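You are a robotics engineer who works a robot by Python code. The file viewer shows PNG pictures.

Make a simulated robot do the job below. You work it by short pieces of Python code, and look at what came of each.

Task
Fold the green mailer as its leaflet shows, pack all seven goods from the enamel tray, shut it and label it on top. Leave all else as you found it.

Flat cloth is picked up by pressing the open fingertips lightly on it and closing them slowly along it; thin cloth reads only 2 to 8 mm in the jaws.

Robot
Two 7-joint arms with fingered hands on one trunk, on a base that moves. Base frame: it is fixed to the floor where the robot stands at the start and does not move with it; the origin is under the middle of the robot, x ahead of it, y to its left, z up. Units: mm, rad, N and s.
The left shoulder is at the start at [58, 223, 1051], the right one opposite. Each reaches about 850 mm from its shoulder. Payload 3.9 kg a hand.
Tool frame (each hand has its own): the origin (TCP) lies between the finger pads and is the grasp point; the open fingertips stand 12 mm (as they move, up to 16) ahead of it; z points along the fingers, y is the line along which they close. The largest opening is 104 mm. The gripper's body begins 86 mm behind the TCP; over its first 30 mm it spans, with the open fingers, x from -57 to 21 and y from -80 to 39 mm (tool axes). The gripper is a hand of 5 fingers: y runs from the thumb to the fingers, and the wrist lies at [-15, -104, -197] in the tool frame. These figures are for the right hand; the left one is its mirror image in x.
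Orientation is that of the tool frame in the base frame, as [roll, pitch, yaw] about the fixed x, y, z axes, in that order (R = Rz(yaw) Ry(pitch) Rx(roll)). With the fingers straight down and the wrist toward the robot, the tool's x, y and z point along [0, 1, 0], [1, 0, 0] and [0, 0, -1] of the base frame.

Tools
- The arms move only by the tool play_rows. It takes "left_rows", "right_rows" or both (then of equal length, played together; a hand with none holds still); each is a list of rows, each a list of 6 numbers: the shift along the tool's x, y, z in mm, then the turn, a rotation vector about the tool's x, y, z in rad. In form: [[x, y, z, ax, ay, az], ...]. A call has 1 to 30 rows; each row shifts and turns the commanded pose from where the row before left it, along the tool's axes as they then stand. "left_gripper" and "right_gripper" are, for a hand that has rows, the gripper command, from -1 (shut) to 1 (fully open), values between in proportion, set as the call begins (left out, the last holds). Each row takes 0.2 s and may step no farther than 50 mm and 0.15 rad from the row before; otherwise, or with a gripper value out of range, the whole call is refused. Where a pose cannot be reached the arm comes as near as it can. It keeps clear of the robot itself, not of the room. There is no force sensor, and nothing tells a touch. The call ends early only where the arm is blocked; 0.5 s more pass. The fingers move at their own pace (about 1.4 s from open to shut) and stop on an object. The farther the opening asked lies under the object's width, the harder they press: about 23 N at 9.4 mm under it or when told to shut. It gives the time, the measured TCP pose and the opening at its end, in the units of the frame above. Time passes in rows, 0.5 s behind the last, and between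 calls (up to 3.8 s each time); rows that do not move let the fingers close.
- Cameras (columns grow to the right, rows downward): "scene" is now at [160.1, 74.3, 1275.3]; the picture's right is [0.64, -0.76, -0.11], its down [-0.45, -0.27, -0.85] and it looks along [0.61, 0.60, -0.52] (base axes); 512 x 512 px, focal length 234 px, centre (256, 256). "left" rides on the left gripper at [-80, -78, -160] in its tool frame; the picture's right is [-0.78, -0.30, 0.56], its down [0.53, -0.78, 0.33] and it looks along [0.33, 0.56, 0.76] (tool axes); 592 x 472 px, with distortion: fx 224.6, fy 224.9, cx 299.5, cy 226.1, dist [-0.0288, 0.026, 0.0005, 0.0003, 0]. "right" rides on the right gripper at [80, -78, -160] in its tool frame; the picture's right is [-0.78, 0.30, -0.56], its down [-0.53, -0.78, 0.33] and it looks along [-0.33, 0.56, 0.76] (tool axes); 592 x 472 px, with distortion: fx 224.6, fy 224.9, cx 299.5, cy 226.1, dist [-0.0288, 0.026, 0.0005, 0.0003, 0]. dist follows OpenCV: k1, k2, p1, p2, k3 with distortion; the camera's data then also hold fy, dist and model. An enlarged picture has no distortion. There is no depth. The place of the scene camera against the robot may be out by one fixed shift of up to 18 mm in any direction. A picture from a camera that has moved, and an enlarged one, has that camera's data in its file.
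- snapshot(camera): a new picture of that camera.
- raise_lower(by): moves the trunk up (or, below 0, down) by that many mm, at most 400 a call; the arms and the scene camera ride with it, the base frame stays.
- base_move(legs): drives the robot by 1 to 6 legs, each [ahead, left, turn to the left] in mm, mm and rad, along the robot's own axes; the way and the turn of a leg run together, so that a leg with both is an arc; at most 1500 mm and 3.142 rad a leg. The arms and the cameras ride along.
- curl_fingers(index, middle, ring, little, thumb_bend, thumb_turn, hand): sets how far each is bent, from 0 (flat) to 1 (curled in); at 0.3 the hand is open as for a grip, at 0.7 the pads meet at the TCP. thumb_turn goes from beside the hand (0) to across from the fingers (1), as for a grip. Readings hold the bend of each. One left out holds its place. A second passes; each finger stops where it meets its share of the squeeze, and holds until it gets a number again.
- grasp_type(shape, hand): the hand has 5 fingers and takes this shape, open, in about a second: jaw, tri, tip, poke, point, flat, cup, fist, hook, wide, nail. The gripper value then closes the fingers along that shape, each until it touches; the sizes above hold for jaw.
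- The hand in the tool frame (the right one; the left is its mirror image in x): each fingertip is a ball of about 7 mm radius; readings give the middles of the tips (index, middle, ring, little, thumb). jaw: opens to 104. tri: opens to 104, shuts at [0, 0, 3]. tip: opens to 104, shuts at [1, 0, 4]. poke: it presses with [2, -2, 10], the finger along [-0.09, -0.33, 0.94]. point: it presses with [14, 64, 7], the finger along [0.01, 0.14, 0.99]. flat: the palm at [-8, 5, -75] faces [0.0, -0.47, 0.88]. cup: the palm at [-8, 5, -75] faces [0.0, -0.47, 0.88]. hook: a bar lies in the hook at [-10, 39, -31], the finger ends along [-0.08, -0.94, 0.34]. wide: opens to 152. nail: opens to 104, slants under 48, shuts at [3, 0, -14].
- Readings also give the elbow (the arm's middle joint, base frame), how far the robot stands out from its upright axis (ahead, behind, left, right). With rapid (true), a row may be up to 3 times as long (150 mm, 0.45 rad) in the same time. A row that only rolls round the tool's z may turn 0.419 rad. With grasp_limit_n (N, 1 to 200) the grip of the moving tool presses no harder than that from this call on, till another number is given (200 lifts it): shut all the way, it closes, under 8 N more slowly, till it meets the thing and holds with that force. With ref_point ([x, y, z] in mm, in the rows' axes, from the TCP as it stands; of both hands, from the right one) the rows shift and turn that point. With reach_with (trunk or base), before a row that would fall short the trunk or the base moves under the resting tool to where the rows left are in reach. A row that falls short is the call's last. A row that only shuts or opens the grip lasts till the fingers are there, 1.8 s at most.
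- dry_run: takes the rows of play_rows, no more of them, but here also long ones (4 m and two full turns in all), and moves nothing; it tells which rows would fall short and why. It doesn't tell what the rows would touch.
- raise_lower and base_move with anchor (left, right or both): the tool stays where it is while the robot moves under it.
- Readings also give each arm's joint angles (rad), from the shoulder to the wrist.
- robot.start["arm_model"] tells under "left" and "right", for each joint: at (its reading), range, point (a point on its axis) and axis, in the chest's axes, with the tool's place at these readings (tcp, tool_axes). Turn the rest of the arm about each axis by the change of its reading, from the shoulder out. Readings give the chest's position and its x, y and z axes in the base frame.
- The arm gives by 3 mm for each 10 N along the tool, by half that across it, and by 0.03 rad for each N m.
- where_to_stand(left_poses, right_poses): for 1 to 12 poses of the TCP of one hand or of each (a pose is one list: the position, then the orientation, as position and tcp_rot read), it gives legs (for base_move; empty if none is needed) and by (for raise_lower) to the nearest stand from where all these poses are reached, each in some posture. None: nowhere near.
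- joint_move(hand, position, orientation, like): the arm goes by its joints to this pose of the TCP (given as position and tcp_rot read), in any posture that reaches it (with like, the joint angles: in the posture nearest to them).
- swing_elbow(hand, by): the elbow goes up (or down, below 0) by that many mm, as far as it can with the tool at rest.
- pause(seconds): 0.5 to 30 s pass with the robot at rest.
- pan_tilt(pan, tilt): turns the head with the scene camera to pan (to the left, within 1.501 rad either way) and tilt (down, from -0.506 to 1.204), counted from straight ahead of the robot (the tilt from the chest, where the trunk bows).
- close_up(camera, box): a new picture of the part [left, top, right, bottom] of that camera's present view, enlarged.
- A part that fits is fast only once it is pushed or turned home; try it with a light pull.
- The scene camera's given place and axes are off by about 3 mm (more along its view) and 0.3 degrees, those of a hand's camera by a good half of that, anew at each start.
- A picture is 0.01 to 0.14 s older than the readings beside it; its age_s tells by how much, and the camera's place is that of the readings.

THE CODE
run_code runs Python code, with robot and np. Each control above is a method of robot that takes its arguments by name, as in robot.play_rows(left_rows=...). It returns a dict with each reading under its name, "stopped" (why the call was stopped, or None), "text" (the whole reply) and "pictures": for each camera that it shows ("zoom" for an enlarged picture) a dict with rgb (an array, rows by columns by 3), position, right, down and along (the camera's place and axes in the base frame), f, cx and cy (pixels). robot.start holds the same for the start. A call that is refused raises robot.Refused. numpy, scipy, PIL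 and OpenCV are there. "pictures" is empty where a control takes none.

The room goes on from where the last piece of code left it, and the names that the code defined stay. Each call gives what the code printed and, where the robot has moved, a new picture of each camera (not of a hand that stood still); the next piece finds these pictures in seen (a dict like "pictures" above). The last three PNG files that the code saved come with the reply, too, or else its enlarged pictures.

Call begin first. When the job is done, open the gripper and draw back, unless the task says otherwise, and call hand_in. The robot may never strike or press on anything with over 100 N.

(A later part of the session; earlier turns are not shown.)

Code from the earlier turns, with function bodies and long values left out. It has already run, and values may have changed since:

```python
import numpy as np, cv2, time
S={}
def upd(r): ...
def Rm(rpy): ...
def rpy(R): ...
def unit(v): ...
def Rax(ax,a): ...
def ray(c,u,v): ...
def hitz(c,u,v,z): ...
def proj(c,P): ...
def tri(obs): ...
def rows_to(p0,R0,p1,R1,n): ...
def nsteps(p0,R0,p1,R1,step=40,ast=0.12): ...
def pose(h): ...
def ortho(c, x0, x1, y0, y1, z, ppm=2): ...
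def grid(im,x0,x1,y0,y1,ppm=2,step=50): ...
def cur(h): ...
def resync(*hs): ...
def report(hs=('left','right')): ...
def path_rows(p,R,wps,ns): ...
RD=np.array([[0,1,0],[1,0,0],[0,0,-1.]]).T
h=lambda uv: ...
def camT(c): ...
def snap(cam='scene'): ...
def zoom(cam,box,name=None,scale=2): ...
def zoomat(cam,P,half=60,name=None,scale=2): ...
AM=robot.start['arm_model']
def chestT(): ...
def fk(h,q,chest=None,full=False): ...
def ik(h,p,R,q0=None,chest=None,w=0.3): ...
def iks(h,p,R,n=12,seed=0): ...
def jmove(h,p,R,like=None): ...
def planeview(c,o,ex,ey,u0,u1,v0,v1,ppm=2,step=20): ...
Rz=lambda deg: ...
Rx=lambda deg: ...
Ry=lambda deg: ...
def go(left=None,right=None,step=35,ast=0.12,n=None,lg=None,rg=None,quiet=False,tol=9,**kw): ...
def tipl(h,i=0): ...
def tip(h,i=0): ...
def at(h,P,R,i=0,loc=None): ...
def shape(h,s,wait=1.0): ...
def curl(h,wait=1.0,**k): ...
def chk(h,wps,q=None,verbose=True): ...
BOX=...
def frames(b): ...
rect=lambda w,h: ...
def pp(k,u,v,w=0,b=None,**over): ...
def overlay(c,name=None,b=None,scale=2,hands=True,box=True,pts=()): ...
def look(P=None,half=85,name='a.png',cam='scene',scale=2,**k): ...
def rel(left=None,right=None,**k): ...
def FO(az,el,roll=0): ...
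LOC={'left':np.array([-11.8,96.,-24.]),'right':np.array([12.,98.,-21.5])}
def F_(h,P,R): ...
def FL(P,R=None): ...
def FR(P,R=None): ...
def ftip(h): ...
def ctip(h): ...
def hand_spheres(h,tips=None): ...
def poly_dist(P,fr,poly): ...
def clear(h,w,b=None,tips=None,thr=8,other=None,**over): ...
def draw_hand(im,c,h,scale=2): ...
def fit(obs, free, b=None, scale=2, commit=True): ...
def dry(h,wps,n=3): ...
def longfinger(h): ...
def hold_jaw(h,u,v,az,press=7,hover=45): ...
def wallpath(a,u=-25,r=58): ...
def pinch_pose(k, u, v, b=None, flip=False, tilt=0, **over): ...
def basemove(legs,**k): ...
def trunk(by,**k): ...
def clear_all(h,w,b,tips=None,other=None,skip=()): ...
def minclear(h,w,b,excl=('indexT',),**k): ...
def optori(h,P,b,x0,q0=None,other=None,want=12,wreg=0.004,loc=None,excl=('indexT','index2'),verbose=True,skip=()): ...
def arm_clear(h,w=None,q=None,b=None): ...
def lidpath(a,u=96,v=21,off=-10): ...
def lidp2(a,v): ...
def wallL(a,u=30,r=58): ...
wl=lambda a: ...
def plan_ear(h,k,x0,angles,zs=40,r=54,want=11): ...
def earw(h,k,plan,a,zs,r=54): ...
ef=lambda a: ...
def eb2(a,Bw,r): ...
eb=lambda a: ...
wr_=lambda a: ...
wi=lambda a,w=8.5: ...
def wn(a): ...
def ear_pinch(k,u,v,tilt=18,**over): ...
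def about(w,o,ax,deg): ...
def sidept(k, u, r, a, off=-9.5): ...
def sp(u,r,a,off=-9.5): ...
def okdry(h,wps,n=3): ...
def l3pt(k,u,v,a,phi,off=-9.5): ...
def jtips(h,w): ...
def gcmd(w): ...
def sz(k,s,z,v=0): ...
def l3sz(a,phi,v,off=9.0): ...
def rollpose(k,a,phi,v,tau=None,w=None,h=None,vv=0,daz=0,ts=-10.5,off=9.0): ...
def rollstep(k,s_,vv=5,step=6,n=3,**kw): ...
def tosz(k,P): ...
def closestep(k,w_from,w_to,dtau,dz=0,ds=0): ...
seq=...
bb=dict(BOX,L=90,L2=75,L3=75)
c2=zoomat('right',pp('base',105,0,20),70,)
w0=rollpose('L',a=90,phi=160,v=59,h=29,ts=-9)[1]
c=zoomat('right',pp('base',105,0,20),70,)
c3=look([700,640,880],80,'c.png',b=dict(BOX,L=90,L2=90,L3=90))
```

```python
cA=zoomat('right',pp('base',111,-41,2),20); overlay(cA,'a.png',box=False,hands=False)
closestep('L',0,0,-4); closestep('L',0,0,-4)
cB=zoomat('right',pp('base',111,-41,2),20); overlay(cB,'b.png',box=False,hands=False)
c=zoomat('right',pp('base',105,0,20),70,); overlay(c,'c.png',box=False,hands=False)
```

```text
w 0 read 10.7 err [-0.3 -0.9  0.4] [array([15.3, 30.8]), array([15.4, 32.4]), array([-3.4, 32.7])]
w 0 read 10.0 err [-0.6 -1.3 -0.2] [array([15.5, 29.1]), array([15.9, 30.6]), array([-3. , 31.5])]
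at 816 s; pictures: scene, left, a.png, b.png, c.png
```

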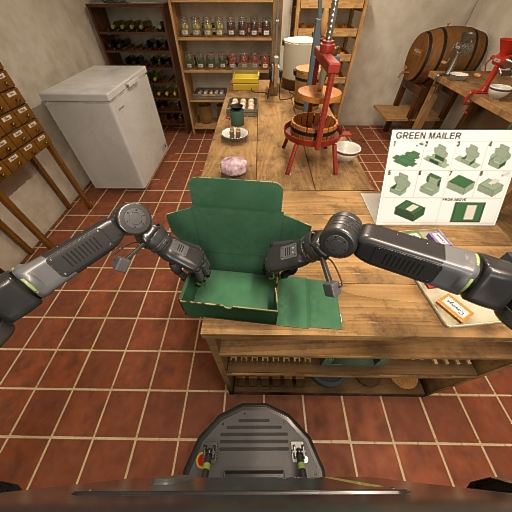

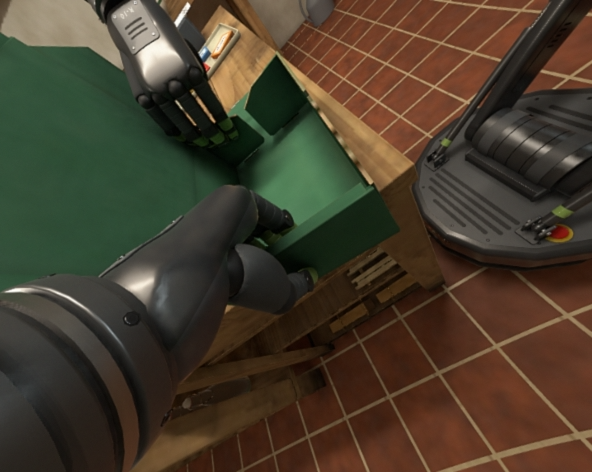

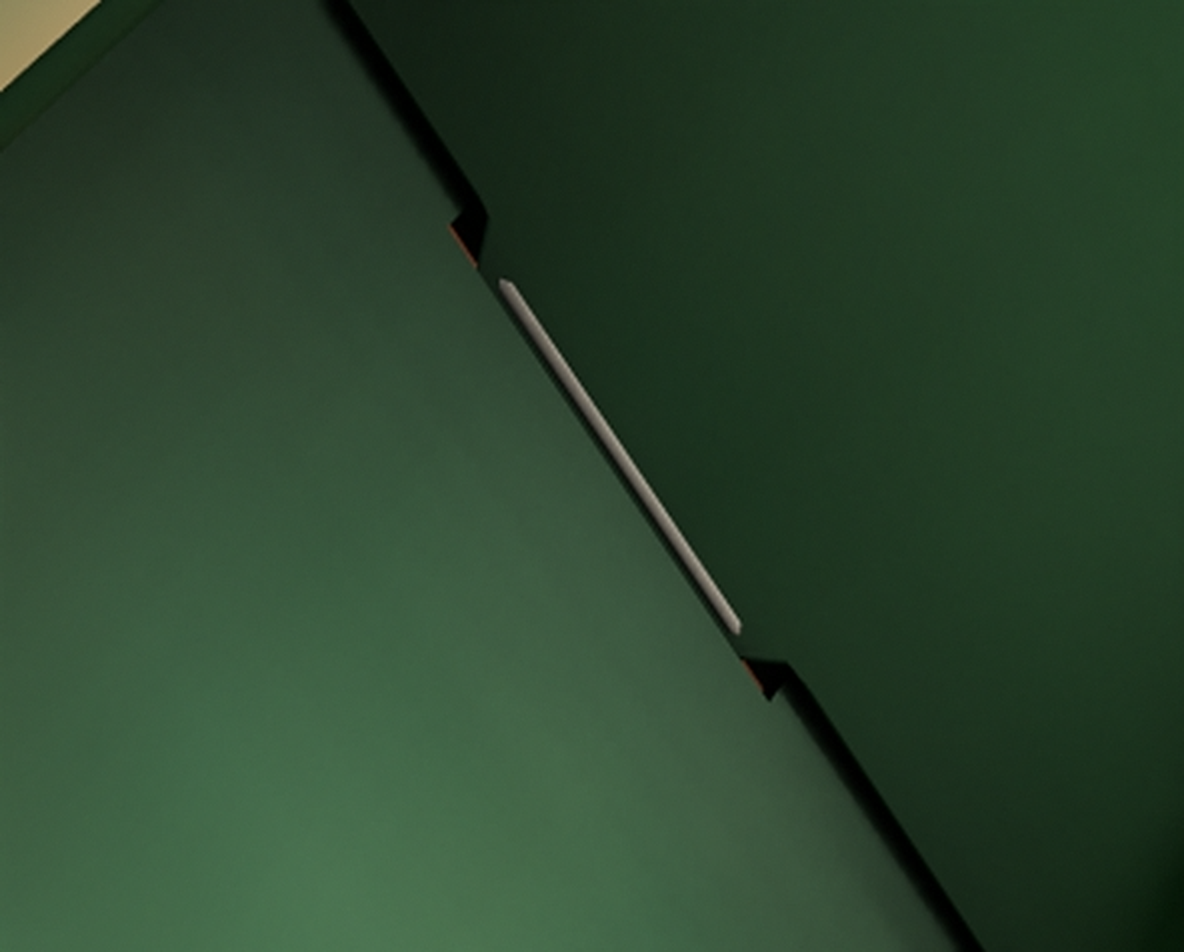

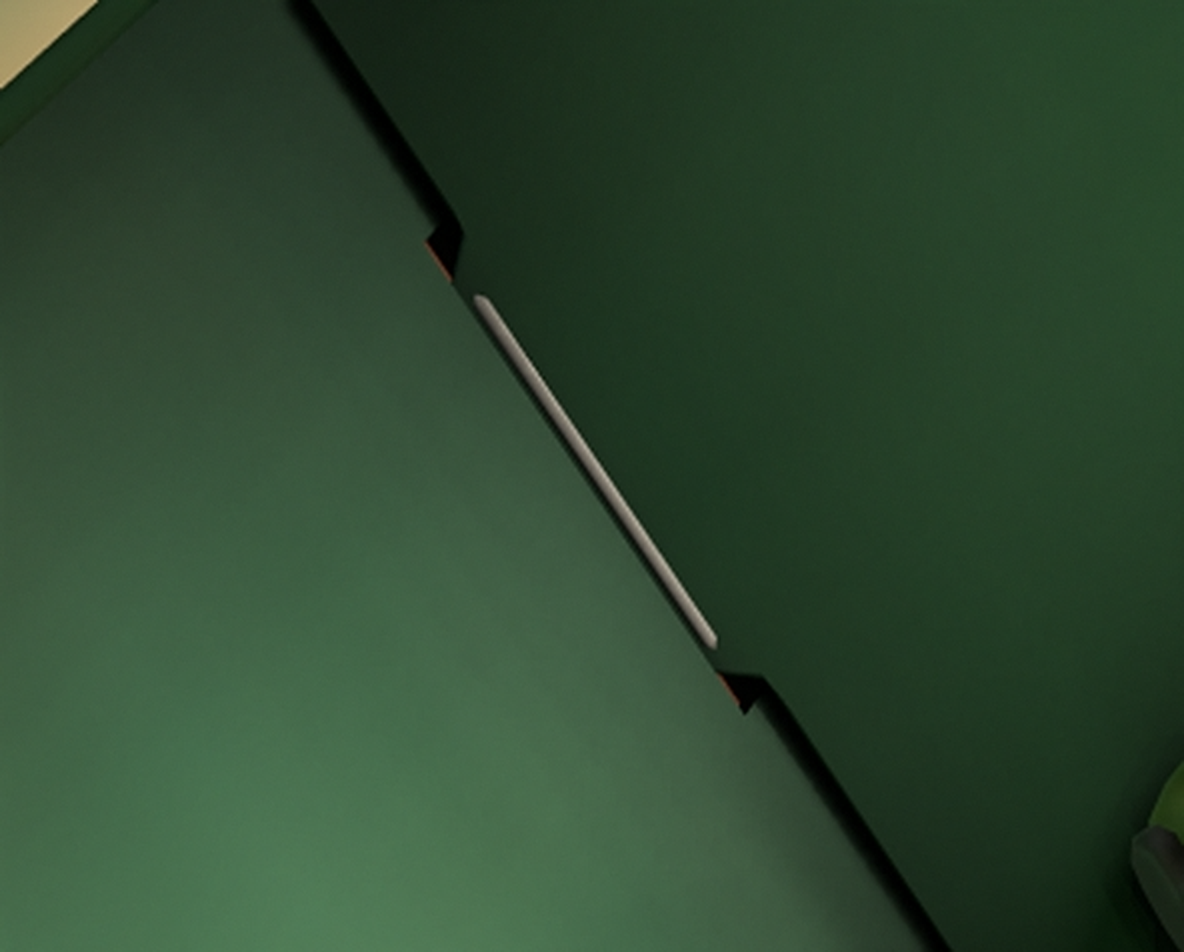

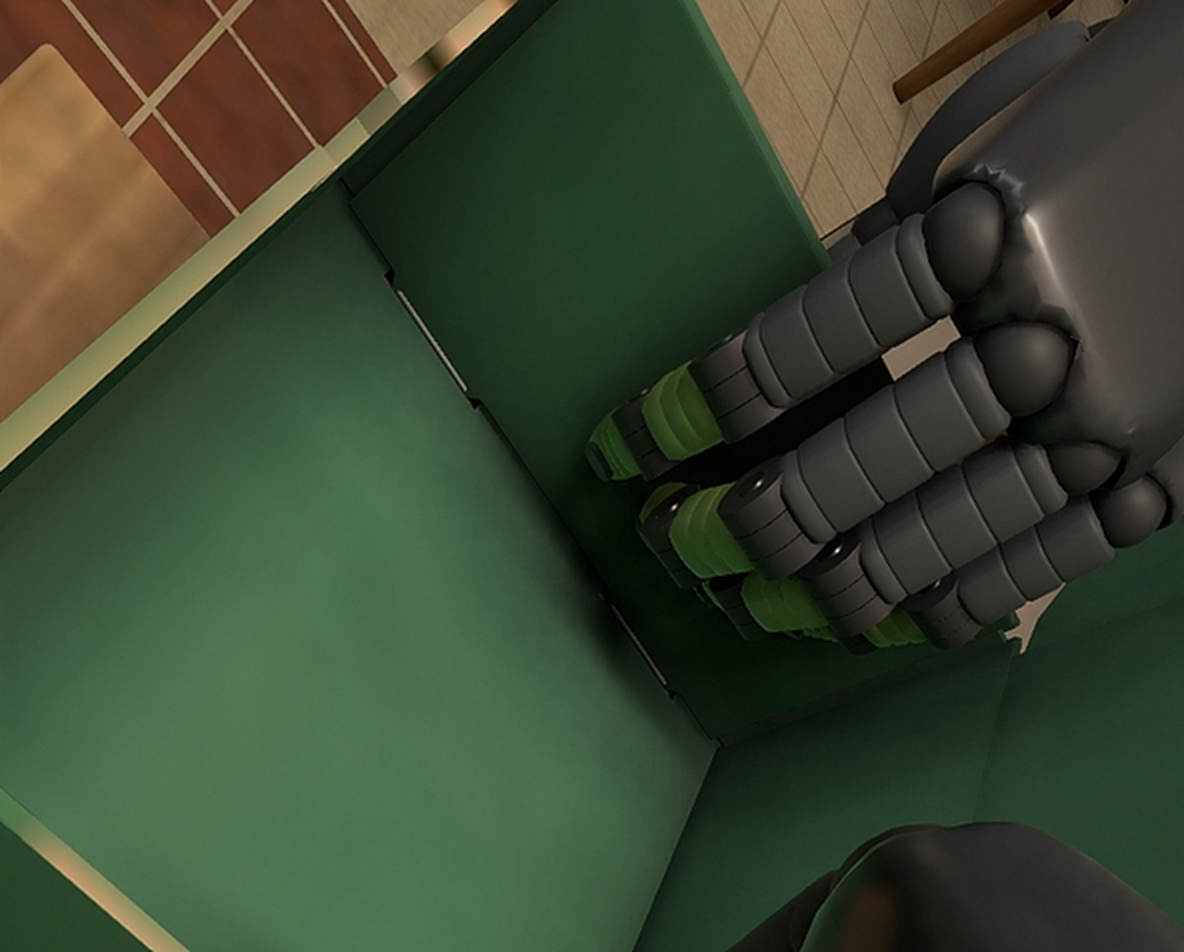

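```python
p,R=cur('left')
go(left=(p,R),lg=gcmd(20),n=4); print(S['left_gripper_width'])
cA=zoomat('right',pp('base',111,-41,2),20); overlay(cA,'a.png',box=False,hands=False)
go(left=(p,R),lg=gcmd(34),n=4); print(S['left_gripper_width'])
c=zoomat('right',pp('base',105,0,20),70,); overlay(c,'b.png',box=False,hands=False)
c3=look([700,640,880],80,'c.png',b=dict(BOX,L=90,L2=90,L3=90))
```

```text
left: p=[700.6 714.1 854.4] w=19.4 err=[-0.8 -0.7  0. ] aerr=[ 0.    -0.003 -0.007]
19.4
left: p=[700.7 713.9 854.4] w=33.3 err=[-0.8 -0.8  0. ] aerr=[ 0.    -0.003 -0.007]
33.3
at 819 s; pictures: scene, left, a.png, b.png, c.png
```

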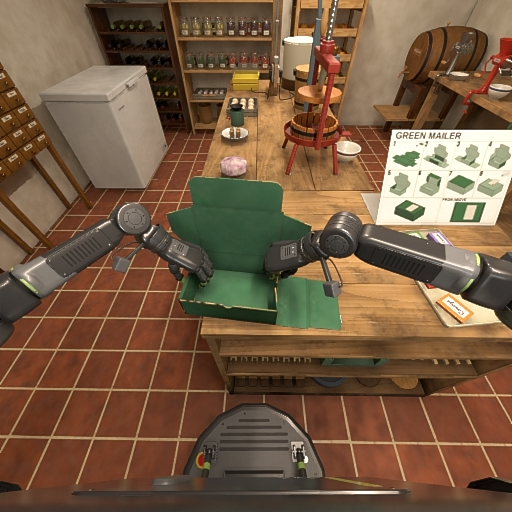

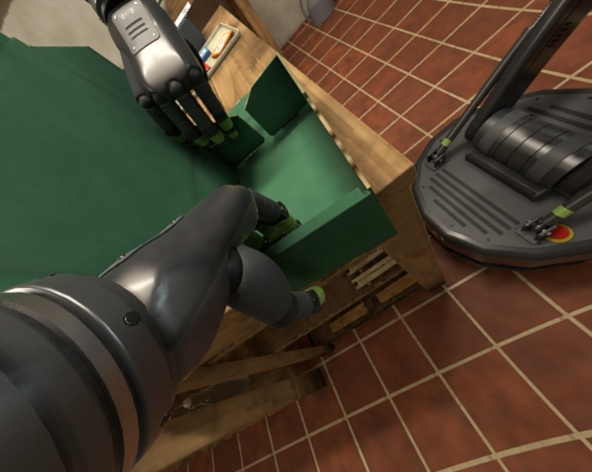

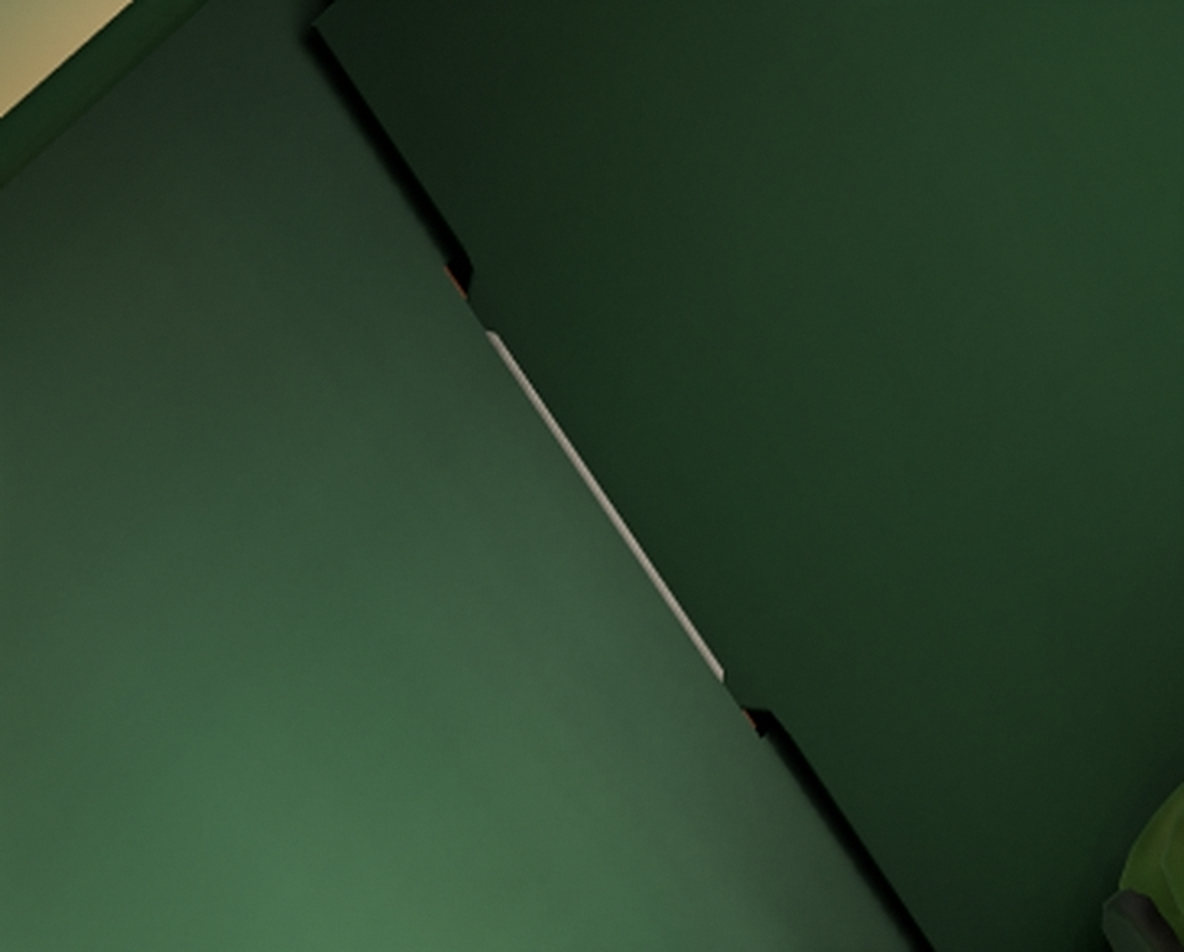

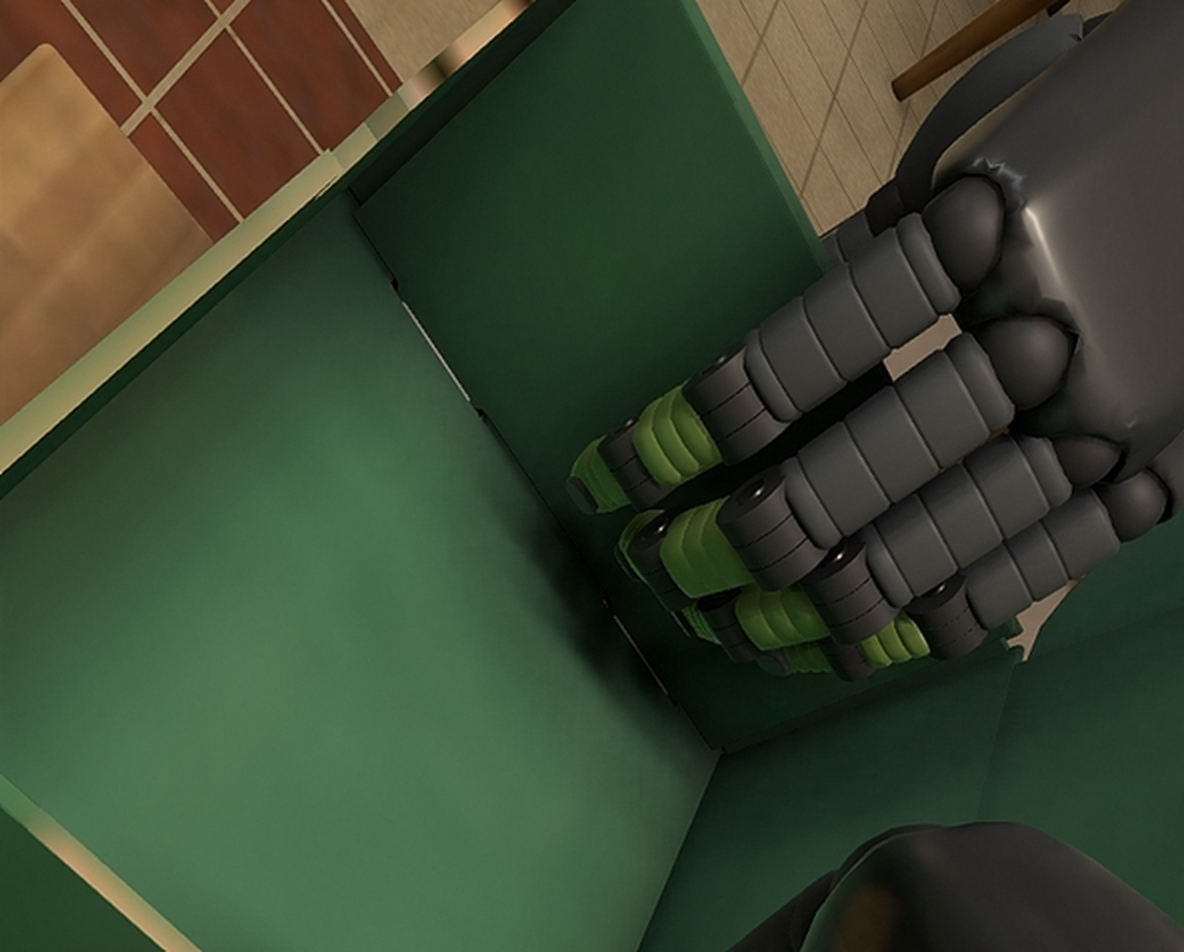

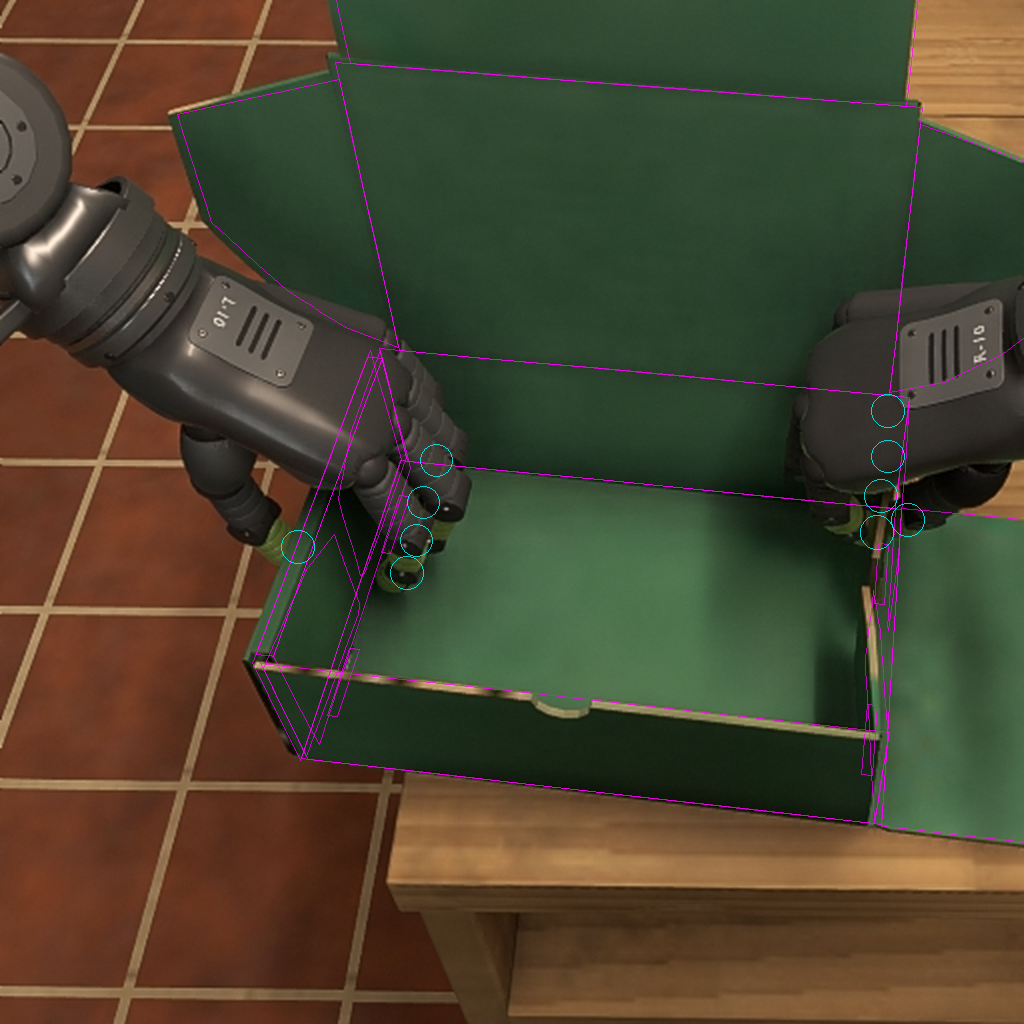

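```python
p,R=cur('left')
R2=Rz(BOX['yaw']-90)@RD; p2=sz('L',4.5,42,5)
go(left=(p2,R2),step=8,quiet=True)
go(left=(p2,R2),lg=-1,n=5,grasp_limit_n=20)
p,R=cur('right')
go(right=(p+np.array([1.5,0,1.5]),R),rg=-0.4,n=5)
p,R=cur('right')
go(right=(p-R[:,2]*75+np.array([-12,0,0]),R),step=20,quiet=True)
go(right=([600,400,990],Rz(70)@RD))
BOX.update(L=90,L2=90,L3=90,FL=90,BL=90)
c=look([690,560,860],110,'a.png')
```

```text
left: p=[701.9 713.  865. ] w=4.0 err=[ 0.5 -0.8  1.2] aerr=[ 0.001 -0.004 -0.008]
right: p=[705.  482.4 877.5] w=32.1 err=[-0.5 -0.3  2.5] aerr=[0.005 0.003 0.002]
right: p=[598.6 399.6 991.5] w=32.1 err=[-1.4 -0.4  1.5] aerr=[ 0.002  0.006 -0.002]
at 828 s; pictures: scene, right, left, a.png
```

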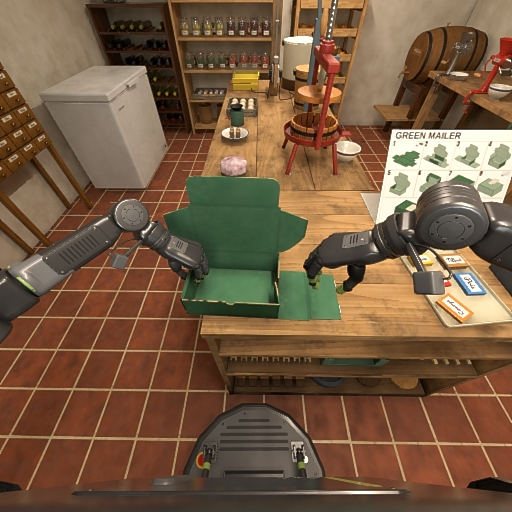

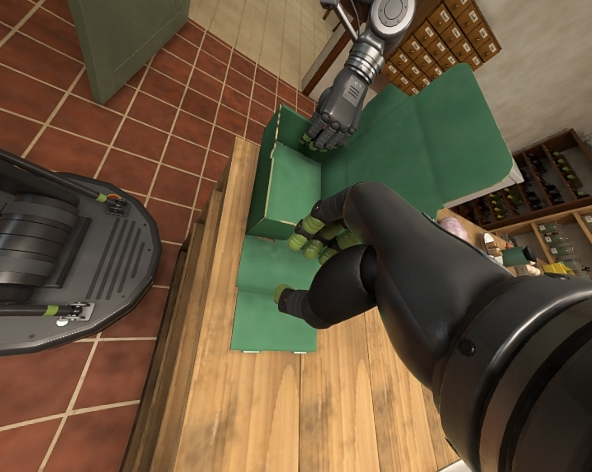

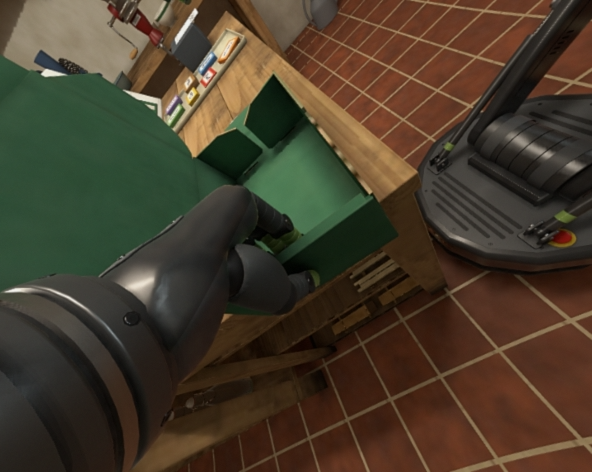

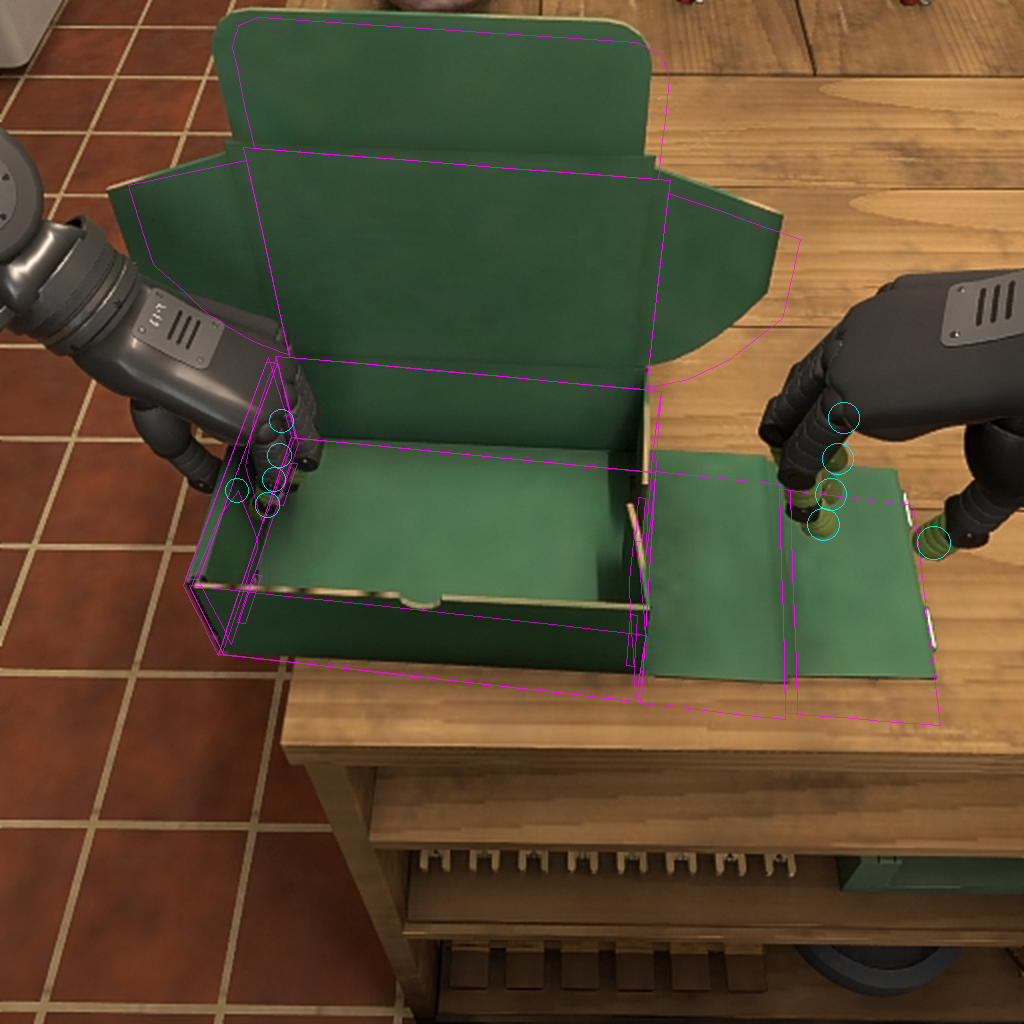

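```python
obs=[(c,(193,585),'F',116.2,78.5),(c,(648,608),'F',-116.2,78.5),(c,(227,143),'lid',107.5,148.5),(c,(656,157),'lid',-107.5,148.5),(c,(108,189),'WL',119,68.5),(c,(783,215),'WR',119,68.5),(c,(936,679),'R3',-71.5,76),(c,(896,470),'R3',71.5,76),(c,(646,368),'B',-116.2,76.5),(c,(630,505),'FR',59,71.5),(c,(646,483),'BR',59,71.5)]
fit(obs,['x','y','yaw','F','B','lid','FR','BR'])
def movebox(hand,x,y,yaw,step=15,dz=0,n=4):
    p,R=cur(hand); o=np.array([BOX['x'],BOX['y'],BOX['z']]); o2=np.array([x,y,BOX['z']+dz]); dR=yaw-BOX['yaw']
    wps=[(o+(o2-o)*t+Rz(dR*t)@(p-o),Rz(dR*t)@R) for t in np.linspace(0,1,n+1)[1:]]
    okdry(hand,wps); go(**{hand:wps},step=step,ast=0.04); BOX.update(x=x,y=y,yaw=yaw)
movebox('left',668,535,-15)
c=look([690,500,860],120,'a.png')
```

```text
{'x': 693.5, 'y': 602.93, 'yaw': -3.15, 'F': 88.03, 'B': 87.65, 'lid': -1.24, 'FR': 97.4, 'BR': 90.28} res mm [0.4 1.  0.9 2.3 1.7 1.4 0.7 0.7 1.4 1.  0.2]
left: p=[698.7 639.7 864.2] w=3.5 err=[ 0.2 -2.2  0.4] aerr=[ 0.    -0.001  0.002]
at 831 s; pictures: scene, left, a.png
```

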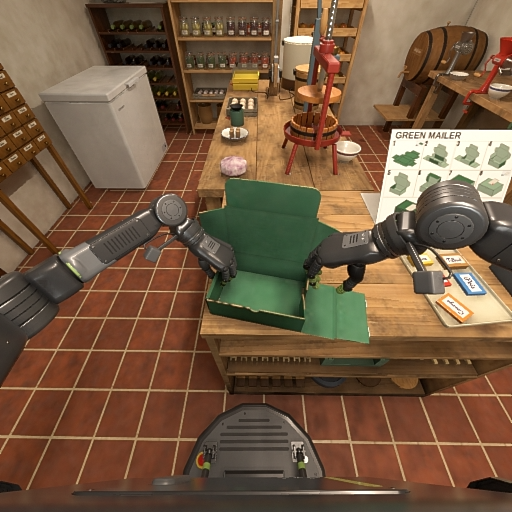

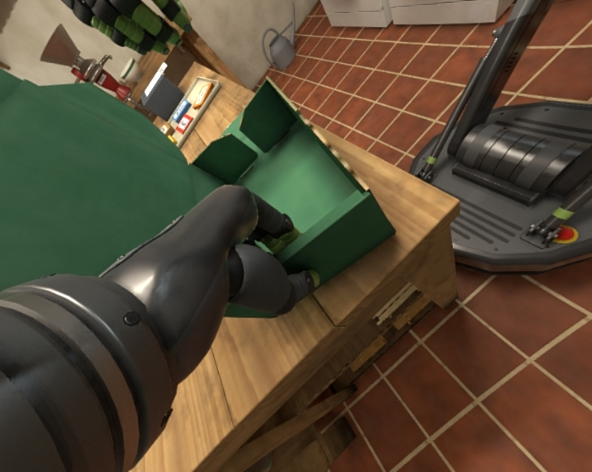

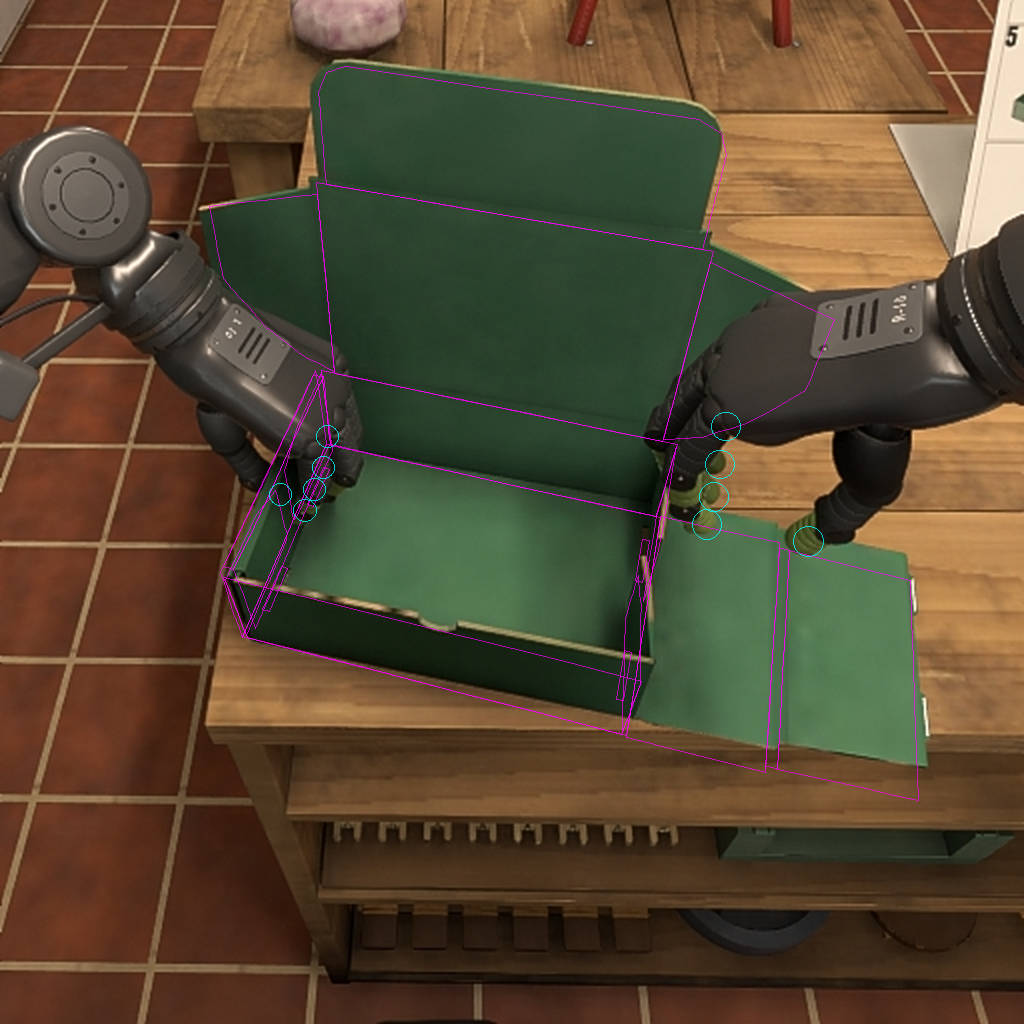

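```python
obs=[(c,(234,579),'F',116.2,78.5),(c,(654,661),'F',-116.2,78.5),(c,(311,177),'lid',107.5,148.5),(c,(711,233),'lid',-107.5,148.5),(c,(200,209),'WL',119,68.5),(c,(926,766),'R3',-71.5,76),(c,(906,553),'R3',71.5,76)]
fit(obs,['x','y','yaw'])
movebox('left',664,533,-16,n=2)
p,R=cur('left'); go(left=(p,R),lg=gcmd(36),n=4)
go(left=(p+np.array([0,0,75]),R),step=20)
c=look([690,500,860],120,'a.png')
```

```text
{'x': 674.05, 'y': 532.14, 'yaw': -12.04} res mm [0.4 0.4 2.1 1.7 1.7 0.4 1. ]
left: p=[696.9 639.9 864.8] w=3.5 err=[ 0.9 -0.9  1. ] aerr=[ 0.001  0.001 -0.001]
left: p=[696.9 639.5 863.9] w=34.8 err=[ 1.  -1.4  0.1] aerr=[ 0.     0.001 -0.006]
left: p=[695.7 640.7 938.4] w=34.8 err=[-0.2 -0.1 -0.4] aerr=[ 0.002  0.    -0.006]
at 835 s; pictures: scene, left, a.png
```

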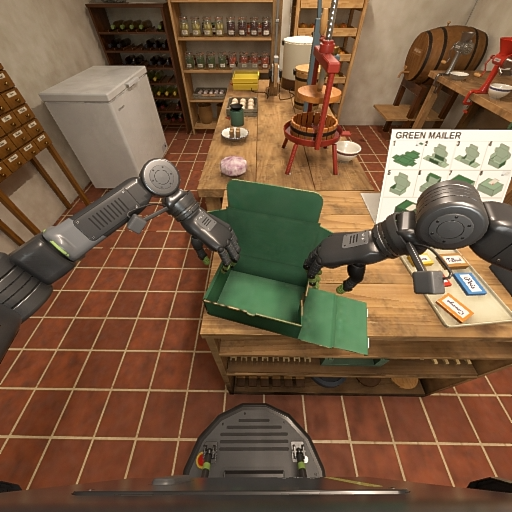

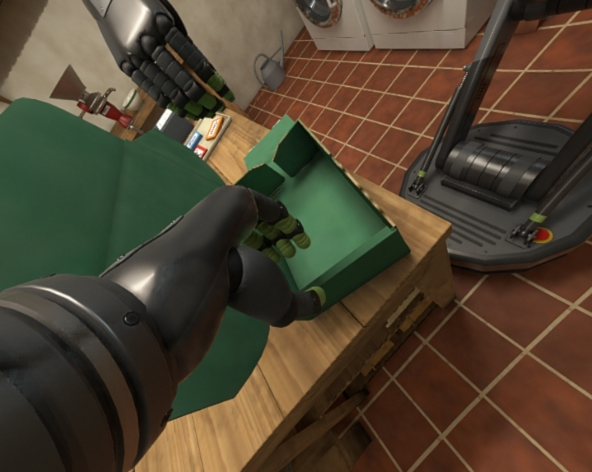

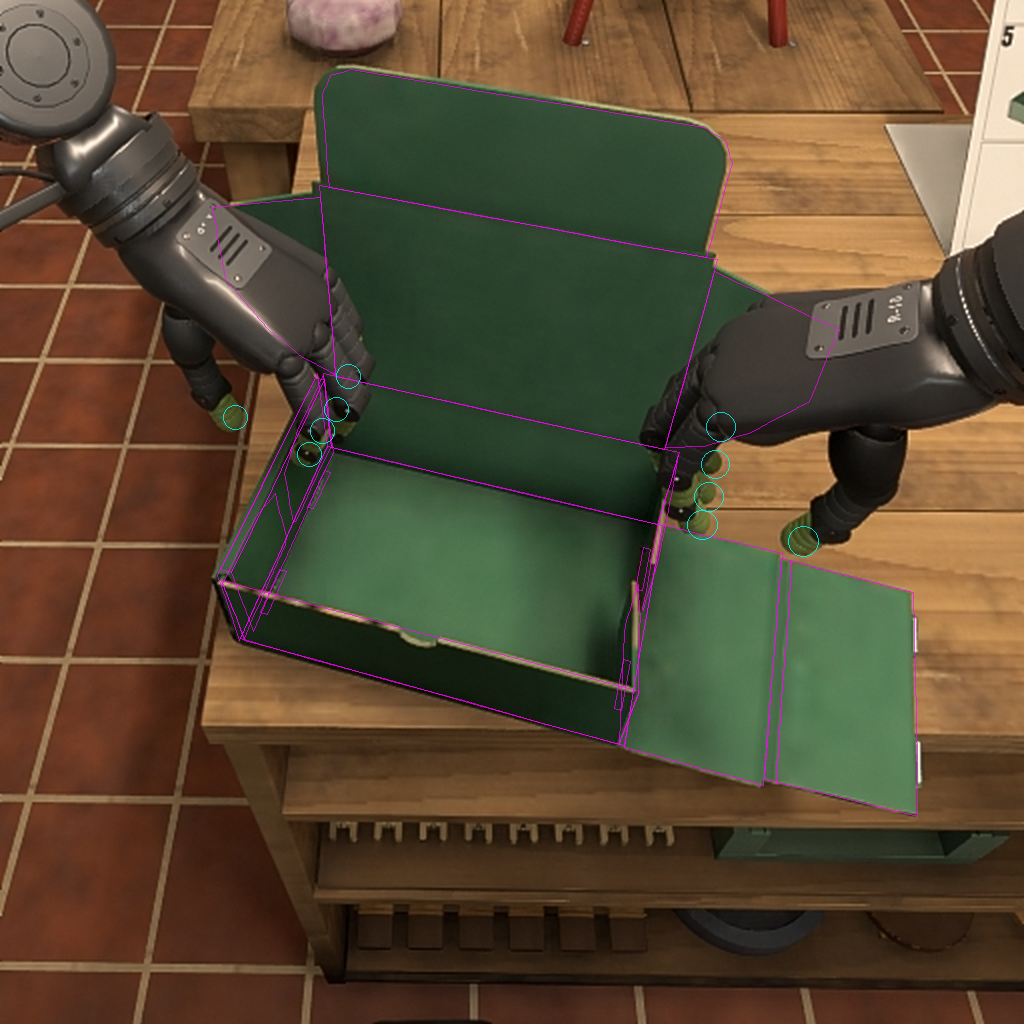

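```python
P=pp('base',42,-8); R=Rz(BOX['yaw']-90)@RD
w=([P[0],P[1],P[2]+10.5-4.5],R)
print(minclear('left',(np.array(w[0]),R),BOX,tips=jtips('left',62),excl=(),skip=('base',)))
okdry('left',[([P[0],P[1],P[2]+115],R),w])
go(left=([P[0],P[1],P[2]+115],R),lg=gcmd(62),quiet=True); go(left=([P[0],P[1],P[2]+17],R),step=25,quiet=True); go(left=w,step=4)
go(right=([500,300,980],Rz(60)@RD),rg=1); longfinger('right')
rg=np.array(AM['right']['range']); LR=LOC['right']
def rs(u,r,a,off=-9.5): return pp('R',u,r,off,R=a)
for az in (30,45,60,75):
  for el in (0,10):
    for roll in (-30,0,30):
        R=FO(az,el,roll); q=np.array(S['right_joint angles']); info=[]
        for a,u in [(88,-20),(50,-30),(10,-55),(-8,-55)]:
            w=at('right',rs(u,142,a),R,loc=LR); q,e=ik('right',w[0],w[1],q)
            mc=minclear('right',w,dict(BOX,R=max(a,0)))[0]
            info.append((round(e),round(q[5],2),round(float(np.min(np.minimum(q-rg[:,0],rg[:,1]-q))),2),mc[0]))
        print(az,el,roll,[tuple(map(float,i)) for i in info],mc[1])
```

```text
[(-2.9, 'table:middleT'), (4.1, 'L3:thumb1'), (7.6, 'FL:thumb1')]
left: p=[667.2 571.9 835.3] w=63.2 err=[-0.7 -3.6  7.5] aerr=[-0.003 -0.002 -0.007]
right: p=[500.  298.2 983.4] w=102.9 err=[-0.  -1.8  3.4] aerr=[0.009 0.005 0.007]
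right [[11.7, 96.0, -24.2], [-9.1, -7.2, -57.0], [-24.5, -10.0, -61.4], [-37.9, -9.5, -67.2], [17.2, 31.2, -27.5]]
30 0 -30 [(0.0, 0.89, 0.08, 10.5), (0.0, 0.92, 0.26, 7.9), (0.0, 1.1, 0.58, 2.5), (0.0, 1.14, 0.74, 20.0)] R3:index2
30 0 0 [(0.0, 0.76, 0.13, 10.8), (0.0, 0.82, 0.31, 8.3), (0.0, 1.02, 0.64, 2.7), (0.0, 1.07, 0.77, 20.5)] R3:index2
30 0 30 [(0.0, 0.65, 0.18, 11.1), (0.0, 0.79, 0.36, 8.7), (0.0, 1.0, 0.7, 3.2), (0.0, 1.04, 0.87, 21.2)] R3:index2
30 10 -30 [(16.0, -0.59, 0.03, 10.2), (0.0, -0.83, 0.12, 6.4), (0.0, -0.81, 0.42, -0.3), (0.0, -0.73, 0.57, 15.0)] R3:index2
30 10 0 [(5.0, 0.61, 0.03, 10.5), (0.0, 0.64, 0.18, 6.8), (0.0, 0.77, 0.48, 0.1), (0.0, 0.77, 0.63, 15.5)] R3:index2
30 10 30 [(0.0, 0.57, 0.04, 10.8), (0.0, 0.58, 0.22, 7.3), (0.0, 0.8, 0.53, 0.8), (0.0, 0.85, 0.68, 16.3)] R3:index2
45 0 -30 [(0.0, 0.51, 0.23, 12.3), (0.0, 0.7, 0.42, 9.2), (0.0, 0.94, 0.72, 2.8), (0.0, 1.0, 0.85, 20.1)] R3:index2
45 0 0 [(0.0, 0.42, 0.28, 12.5), (0.0, 0.66, 0.47, 9.6), (0.0, 0.91, 0.79, 3.0), (0.0, 0.96, 0.86, 20.6)] R3:index2
45 0 30 [(0.0, 0.44, 0.32, 12.7), (0.0, 0.71, 0.52, 10.0), (0.0, 0.97, 0.78, 3.5), (0.0, 1.03, 0.77, 21.2)] R3:index2
45 10 -30 [(0.0, 0.35, 0.12, 11.9), (0.0, 0.44, 0.29, 7.7), (0.0, 0.7, 0.56, 0.2), (0.0, 0.75, 0.71, 15.1)] R3:index2
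45 10 0 [(0.0, 0.22, 0.16, 12.2), (0.0, 0.41, 0.34, 8.1), (0.0, 0.66, 0.62, 0.6), (0.0, 0.71, 0.77, 15.7)] R3:index2
45 10 30 [(0.0, 0.18, 0.2, 12.4), (0.0, 0.47, 0.38, 8.5), (0.0, 0.71, 0.68, 1.2), (0.0, 0.76, 0.83, 16.5)] R3:index2
60 0 -30 [(0.0, 0.39, 0.42, 13.4), (0.0, 0.69, 0.6, 10.1), (0.0, 0.94, 0.81, 3.0), (0.0, 1.01, 0.81, 6.1)] table:little1
60 0 0 [(0.0, 0.45, 0.47, 13.5), (0.0, 0.74, 0.66, 10.3), (0.0, 0.98, 0.62, 3.2), (0.0, 1.05, 0.62, 11.8)] table:little1
60 0 30 [(0.0, -0.59, 0.25, 13.6), (0.0, -0.86, 0.13, 10.6), (0.0, -1.07, 0.19, 3.6), (0.0, -1.14, 0.26, 21.2)] R3:index2
60 10 -30 [(0.0, 0.15, 0.31, 12.9), (0.0, 0.45, 0.48, 8.5), (0.0, 0.7, 0.57, 0.5), (0.0, 0.77, 0.57, 5.2)] table:little1
60 10 0 [(0.0, -0.28, 0.22, 13.1), (0.0, -0.61, 0.3, 8.8), (0.0, -0.79, 0.35, 0.9), (0.0, -0.85, 0.41, 13.5)] table:little1
60 10 30 [(0.0, -0.39, 0.03, 13.3), (0.0, -0.67, 0.03, 9.2), (0.0, -0.86, 0.17, 1.6), (0.0, -0.92, 0.26, 16.9)] R3:index2
75 0 -30 [(0.0, -0.69, 0.32, 13.7), (0.0, -0.92, 0.15, 10.3), (0.0, -1.11, 0.19, -2.7), (0.0, -1.18, 0.25, -47.1)] table:ring2
75 0 0 [(0.0, -0.77, 0.23, 13.7), (0.0, -0.98, 0.04, 10.4), (0.0, -1.15, 0.07, -19.3), (0.0, -1.22, 0.13, -63.8)] table:little2
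75 0 30 [(0.0, -0.88, 0.13, 13.7), (0.0, -1.1, 0.03, 10.7), (0.0, -1.26, 0.06, -7.9), (0.0, -1.33, 0.12, -8.5)] table:palm
75 10 -30 [(0.0, -0.55, 0.36, 13.2), (0.0, -0.73, 0.03, 8.7), (0.0, -0.87, 0.03, 0.6), (0.0, -0.91, 0.12, -33.7)] table:ring1
75 10 0 [(0.0, -0.66, 0.32, 13.3), (0.0, -0.83, 0.04, 8.9), (0.0, -0.94, 0.03, -3.8), (0.0, -0.98, 0.08, -48.3)] table:little1
75 10 30 [(0.0, -0.78, 0.26, 13.4), (0.0, -0.95, 0.06, 9.2), (0.0, -1.06, 0.03, -1.6), (0.0, -1.1, 0.06, -7.8)] table:palm
at 845 s; pictures: scene, right, left
```

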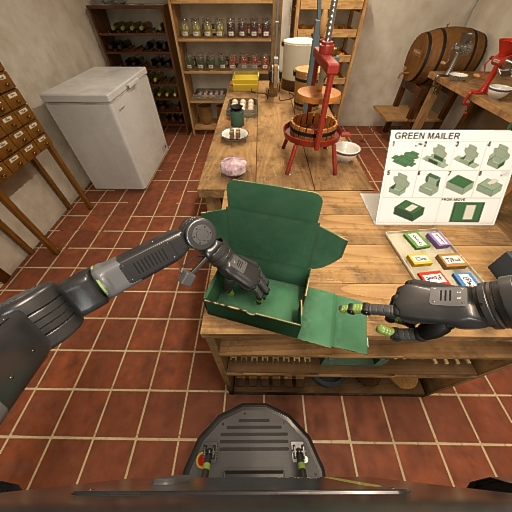

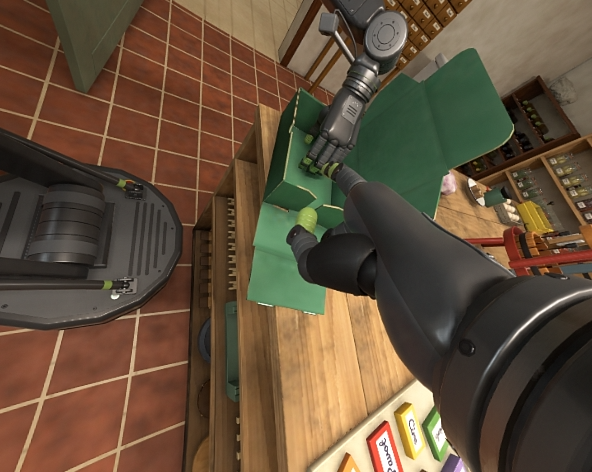

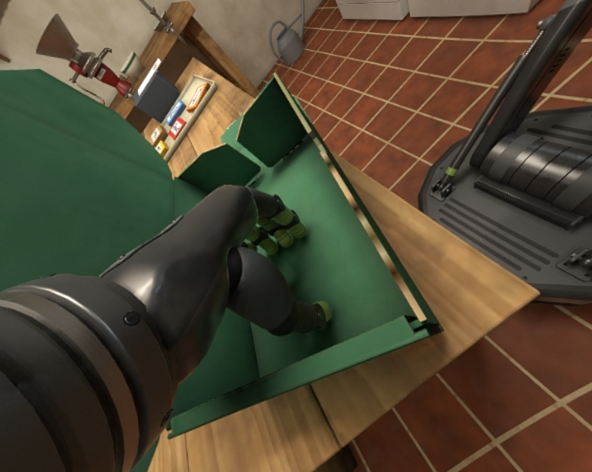

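```python
rel(left=[0,0,2.5],n=2)
print(S['right_joint angles'])
R=FO(58,0,25)
path=[(at('right',[480,280,900],R,loc=LR),0),(at('right',[480,275,800],R,loc=LR),0),(at('right',rs(-55,138,-6),R,loc=LR),0)]
for a,u in ((0,-55),(8,-55),(16,-55),(24,-52),(32,-48),(40,-44),(48,-38)): path.append((at('right',rs(u,138,a),R,loc=LR),a))
for a,phi,u,el in ((48,21,-34,0),(56,22,-30,0),(64,22,-25,2),(72,22,-20,4),(80,22,-15,6),(87,23,-15,8),(90,30,-15,8),(90,40,-15,8)): path.append((at('right',l3pt('R',u,54,a,phi),FO(58+el*1.5,el,25),loc=LR),a))
q=None
for w,a in path:
    q=chk('right',w,q,verbose=False)
    print(a,w[0].round(),q.round(2),minclear('right',w,dict(BOX,R=a),other=pose('left'),skip=('R3','R2'))[:2])
print(dry('right',[w for w,a in path[:10]]))
```

```text
left: p=[667.6 572.5 834.6] w=61.2 err=[-0.2 -3.1  4.3] aerr=[-0.005 -0.004 -0.005]
[1.07, 1.742, -1.208, 2.508, 1.73, -0.798, -0.37]
0 [428. 239. 824.] [ 1.68  1.97 -2.54  1.97  2.83 -0.83 -1.84] [(94.5, 'table:little1'), (129.6, 'R:index2')]
0 [428. 234. 724.] [ 1.54  1.74 -2.54  1.94  2.83 -0.6  -1.87] [(82.9, 'table:index2'), (110.9, 'R:index2')]
0 [489. 261. 722.] [-0.31  1.   -0.47  1.38  2.83 -1.02 -1.96] [(22.2, 'table:index2'), (65.6, 'R:index2')]
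0 [488. 260. 736.] [-0.36  1.03 -0.41  1.44  2.83 -1.   -1.94] [(22.7, 'table:index2'), (64.1, 'R:index2')]
8 [488. 260. 755.] [-0.43  1.06 -0.34  1.52  2.83 -0.98 -1.91] [(24.5, 'table:little1'), (64.3, 'R:index2')]
16 [489. 262. 774.] [-0.5   1.09 -0.27  1.59  2.83 -0.94 -1.88] [(25.0, 'table:little1'), (64.3, 'R:index2')]
24 [493. 267. 793.] [-0.55  1.11 -0.2   1.66  2.83 -0.91 -1.84] [(23.7, 'table:little1'), (64.0, 'R:index2')]
32 [499. 273. 811.] [-0.58  1.14 -0.16  1.73  2.83 -0.87 -1.8 ] [(24.6, 'table:little1'), (63.7, 'R:index2')]
40 [506. 282. 827.] [-0.6   1.16 -0.12  1.79  2.83 -0.83 -1.77] [(33.1, 'table:little1'), (63.1, 'R:index2')]
48 [515. 292. 842.] [-0.59  1.18 -0.11  1.84  2.83 -0.78 -1.73] [(44.1, 'table:little1'), (62.3, 'R:index2')]
48 [523. 306. 856.] [-0.57  1.21 -0.12  1.9   2.83 -0.72 -1.69] [(57.6, 'table:little2'), (60.8, 'R:index2')]
56 [532. 321. 867.] [-0.51  1.22 -0.16  1.95  2.82 -0.66 -1.65] [(59.4, 'R:index2'), (67.5, 'table:little2')]
64 [542. 332. 878.] [-0.35  1.26 -0.27  1.96  2.74 -0.64 -1.53] [(58.4, 'R:index2'), (78.7, 'table:littleT')]
72 [554. 343. 886.] [-0.17  1.26 -0.39  1.97  2.61 -0.65 -1.37] [(57.3, 'R:index2'), (75.1, 'FR:index2')]
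80 [566. 356. 891.] [ 0.02  1.23 -0.51  1.96  2.47 -0.68 -1.2 ] [(56.2, 'R:index2'), (68.9, 'FR:index2')]
87 [573. 368. 894.] [ 0.16  1.19 -0.6   1.95  2.34 -0.72 -1.07] [(52.0, 'R:thumbT'), (61.0, 'WR:little1')]
90 [577. 382. 891.] [ 0.2   1.16 -0.64  1.95  2.29 -0.7  -1.02] [(42.7, 'R:thumbT'), (51.6, 'FR:thumbT')]
90 [579. 391. 887.] [ 0.22  1.13 -0.66  1.95  2.25 -0.69 -0.99] [(33.1, 'R:thumbT'), (42.0, 'FR:thumbT')]
right hand would fall short: row 3, 4, 5, 6, 7, 8, 9, 10, 11, 12, 13, 14, 15, 16, 17, 18, 19, 20, 21, 22, 23, 24, 25, 26, 27, 28, 29, 30 (row 3: joint 3, 5 at its end (1 is at the shoulder); short by 38.0 mm and 0.175 rad; another posture of the arm reaches the last pose; with reach_with the robot looks for a place from which the rows are in reach)
at 846 s; pictures: scene
```

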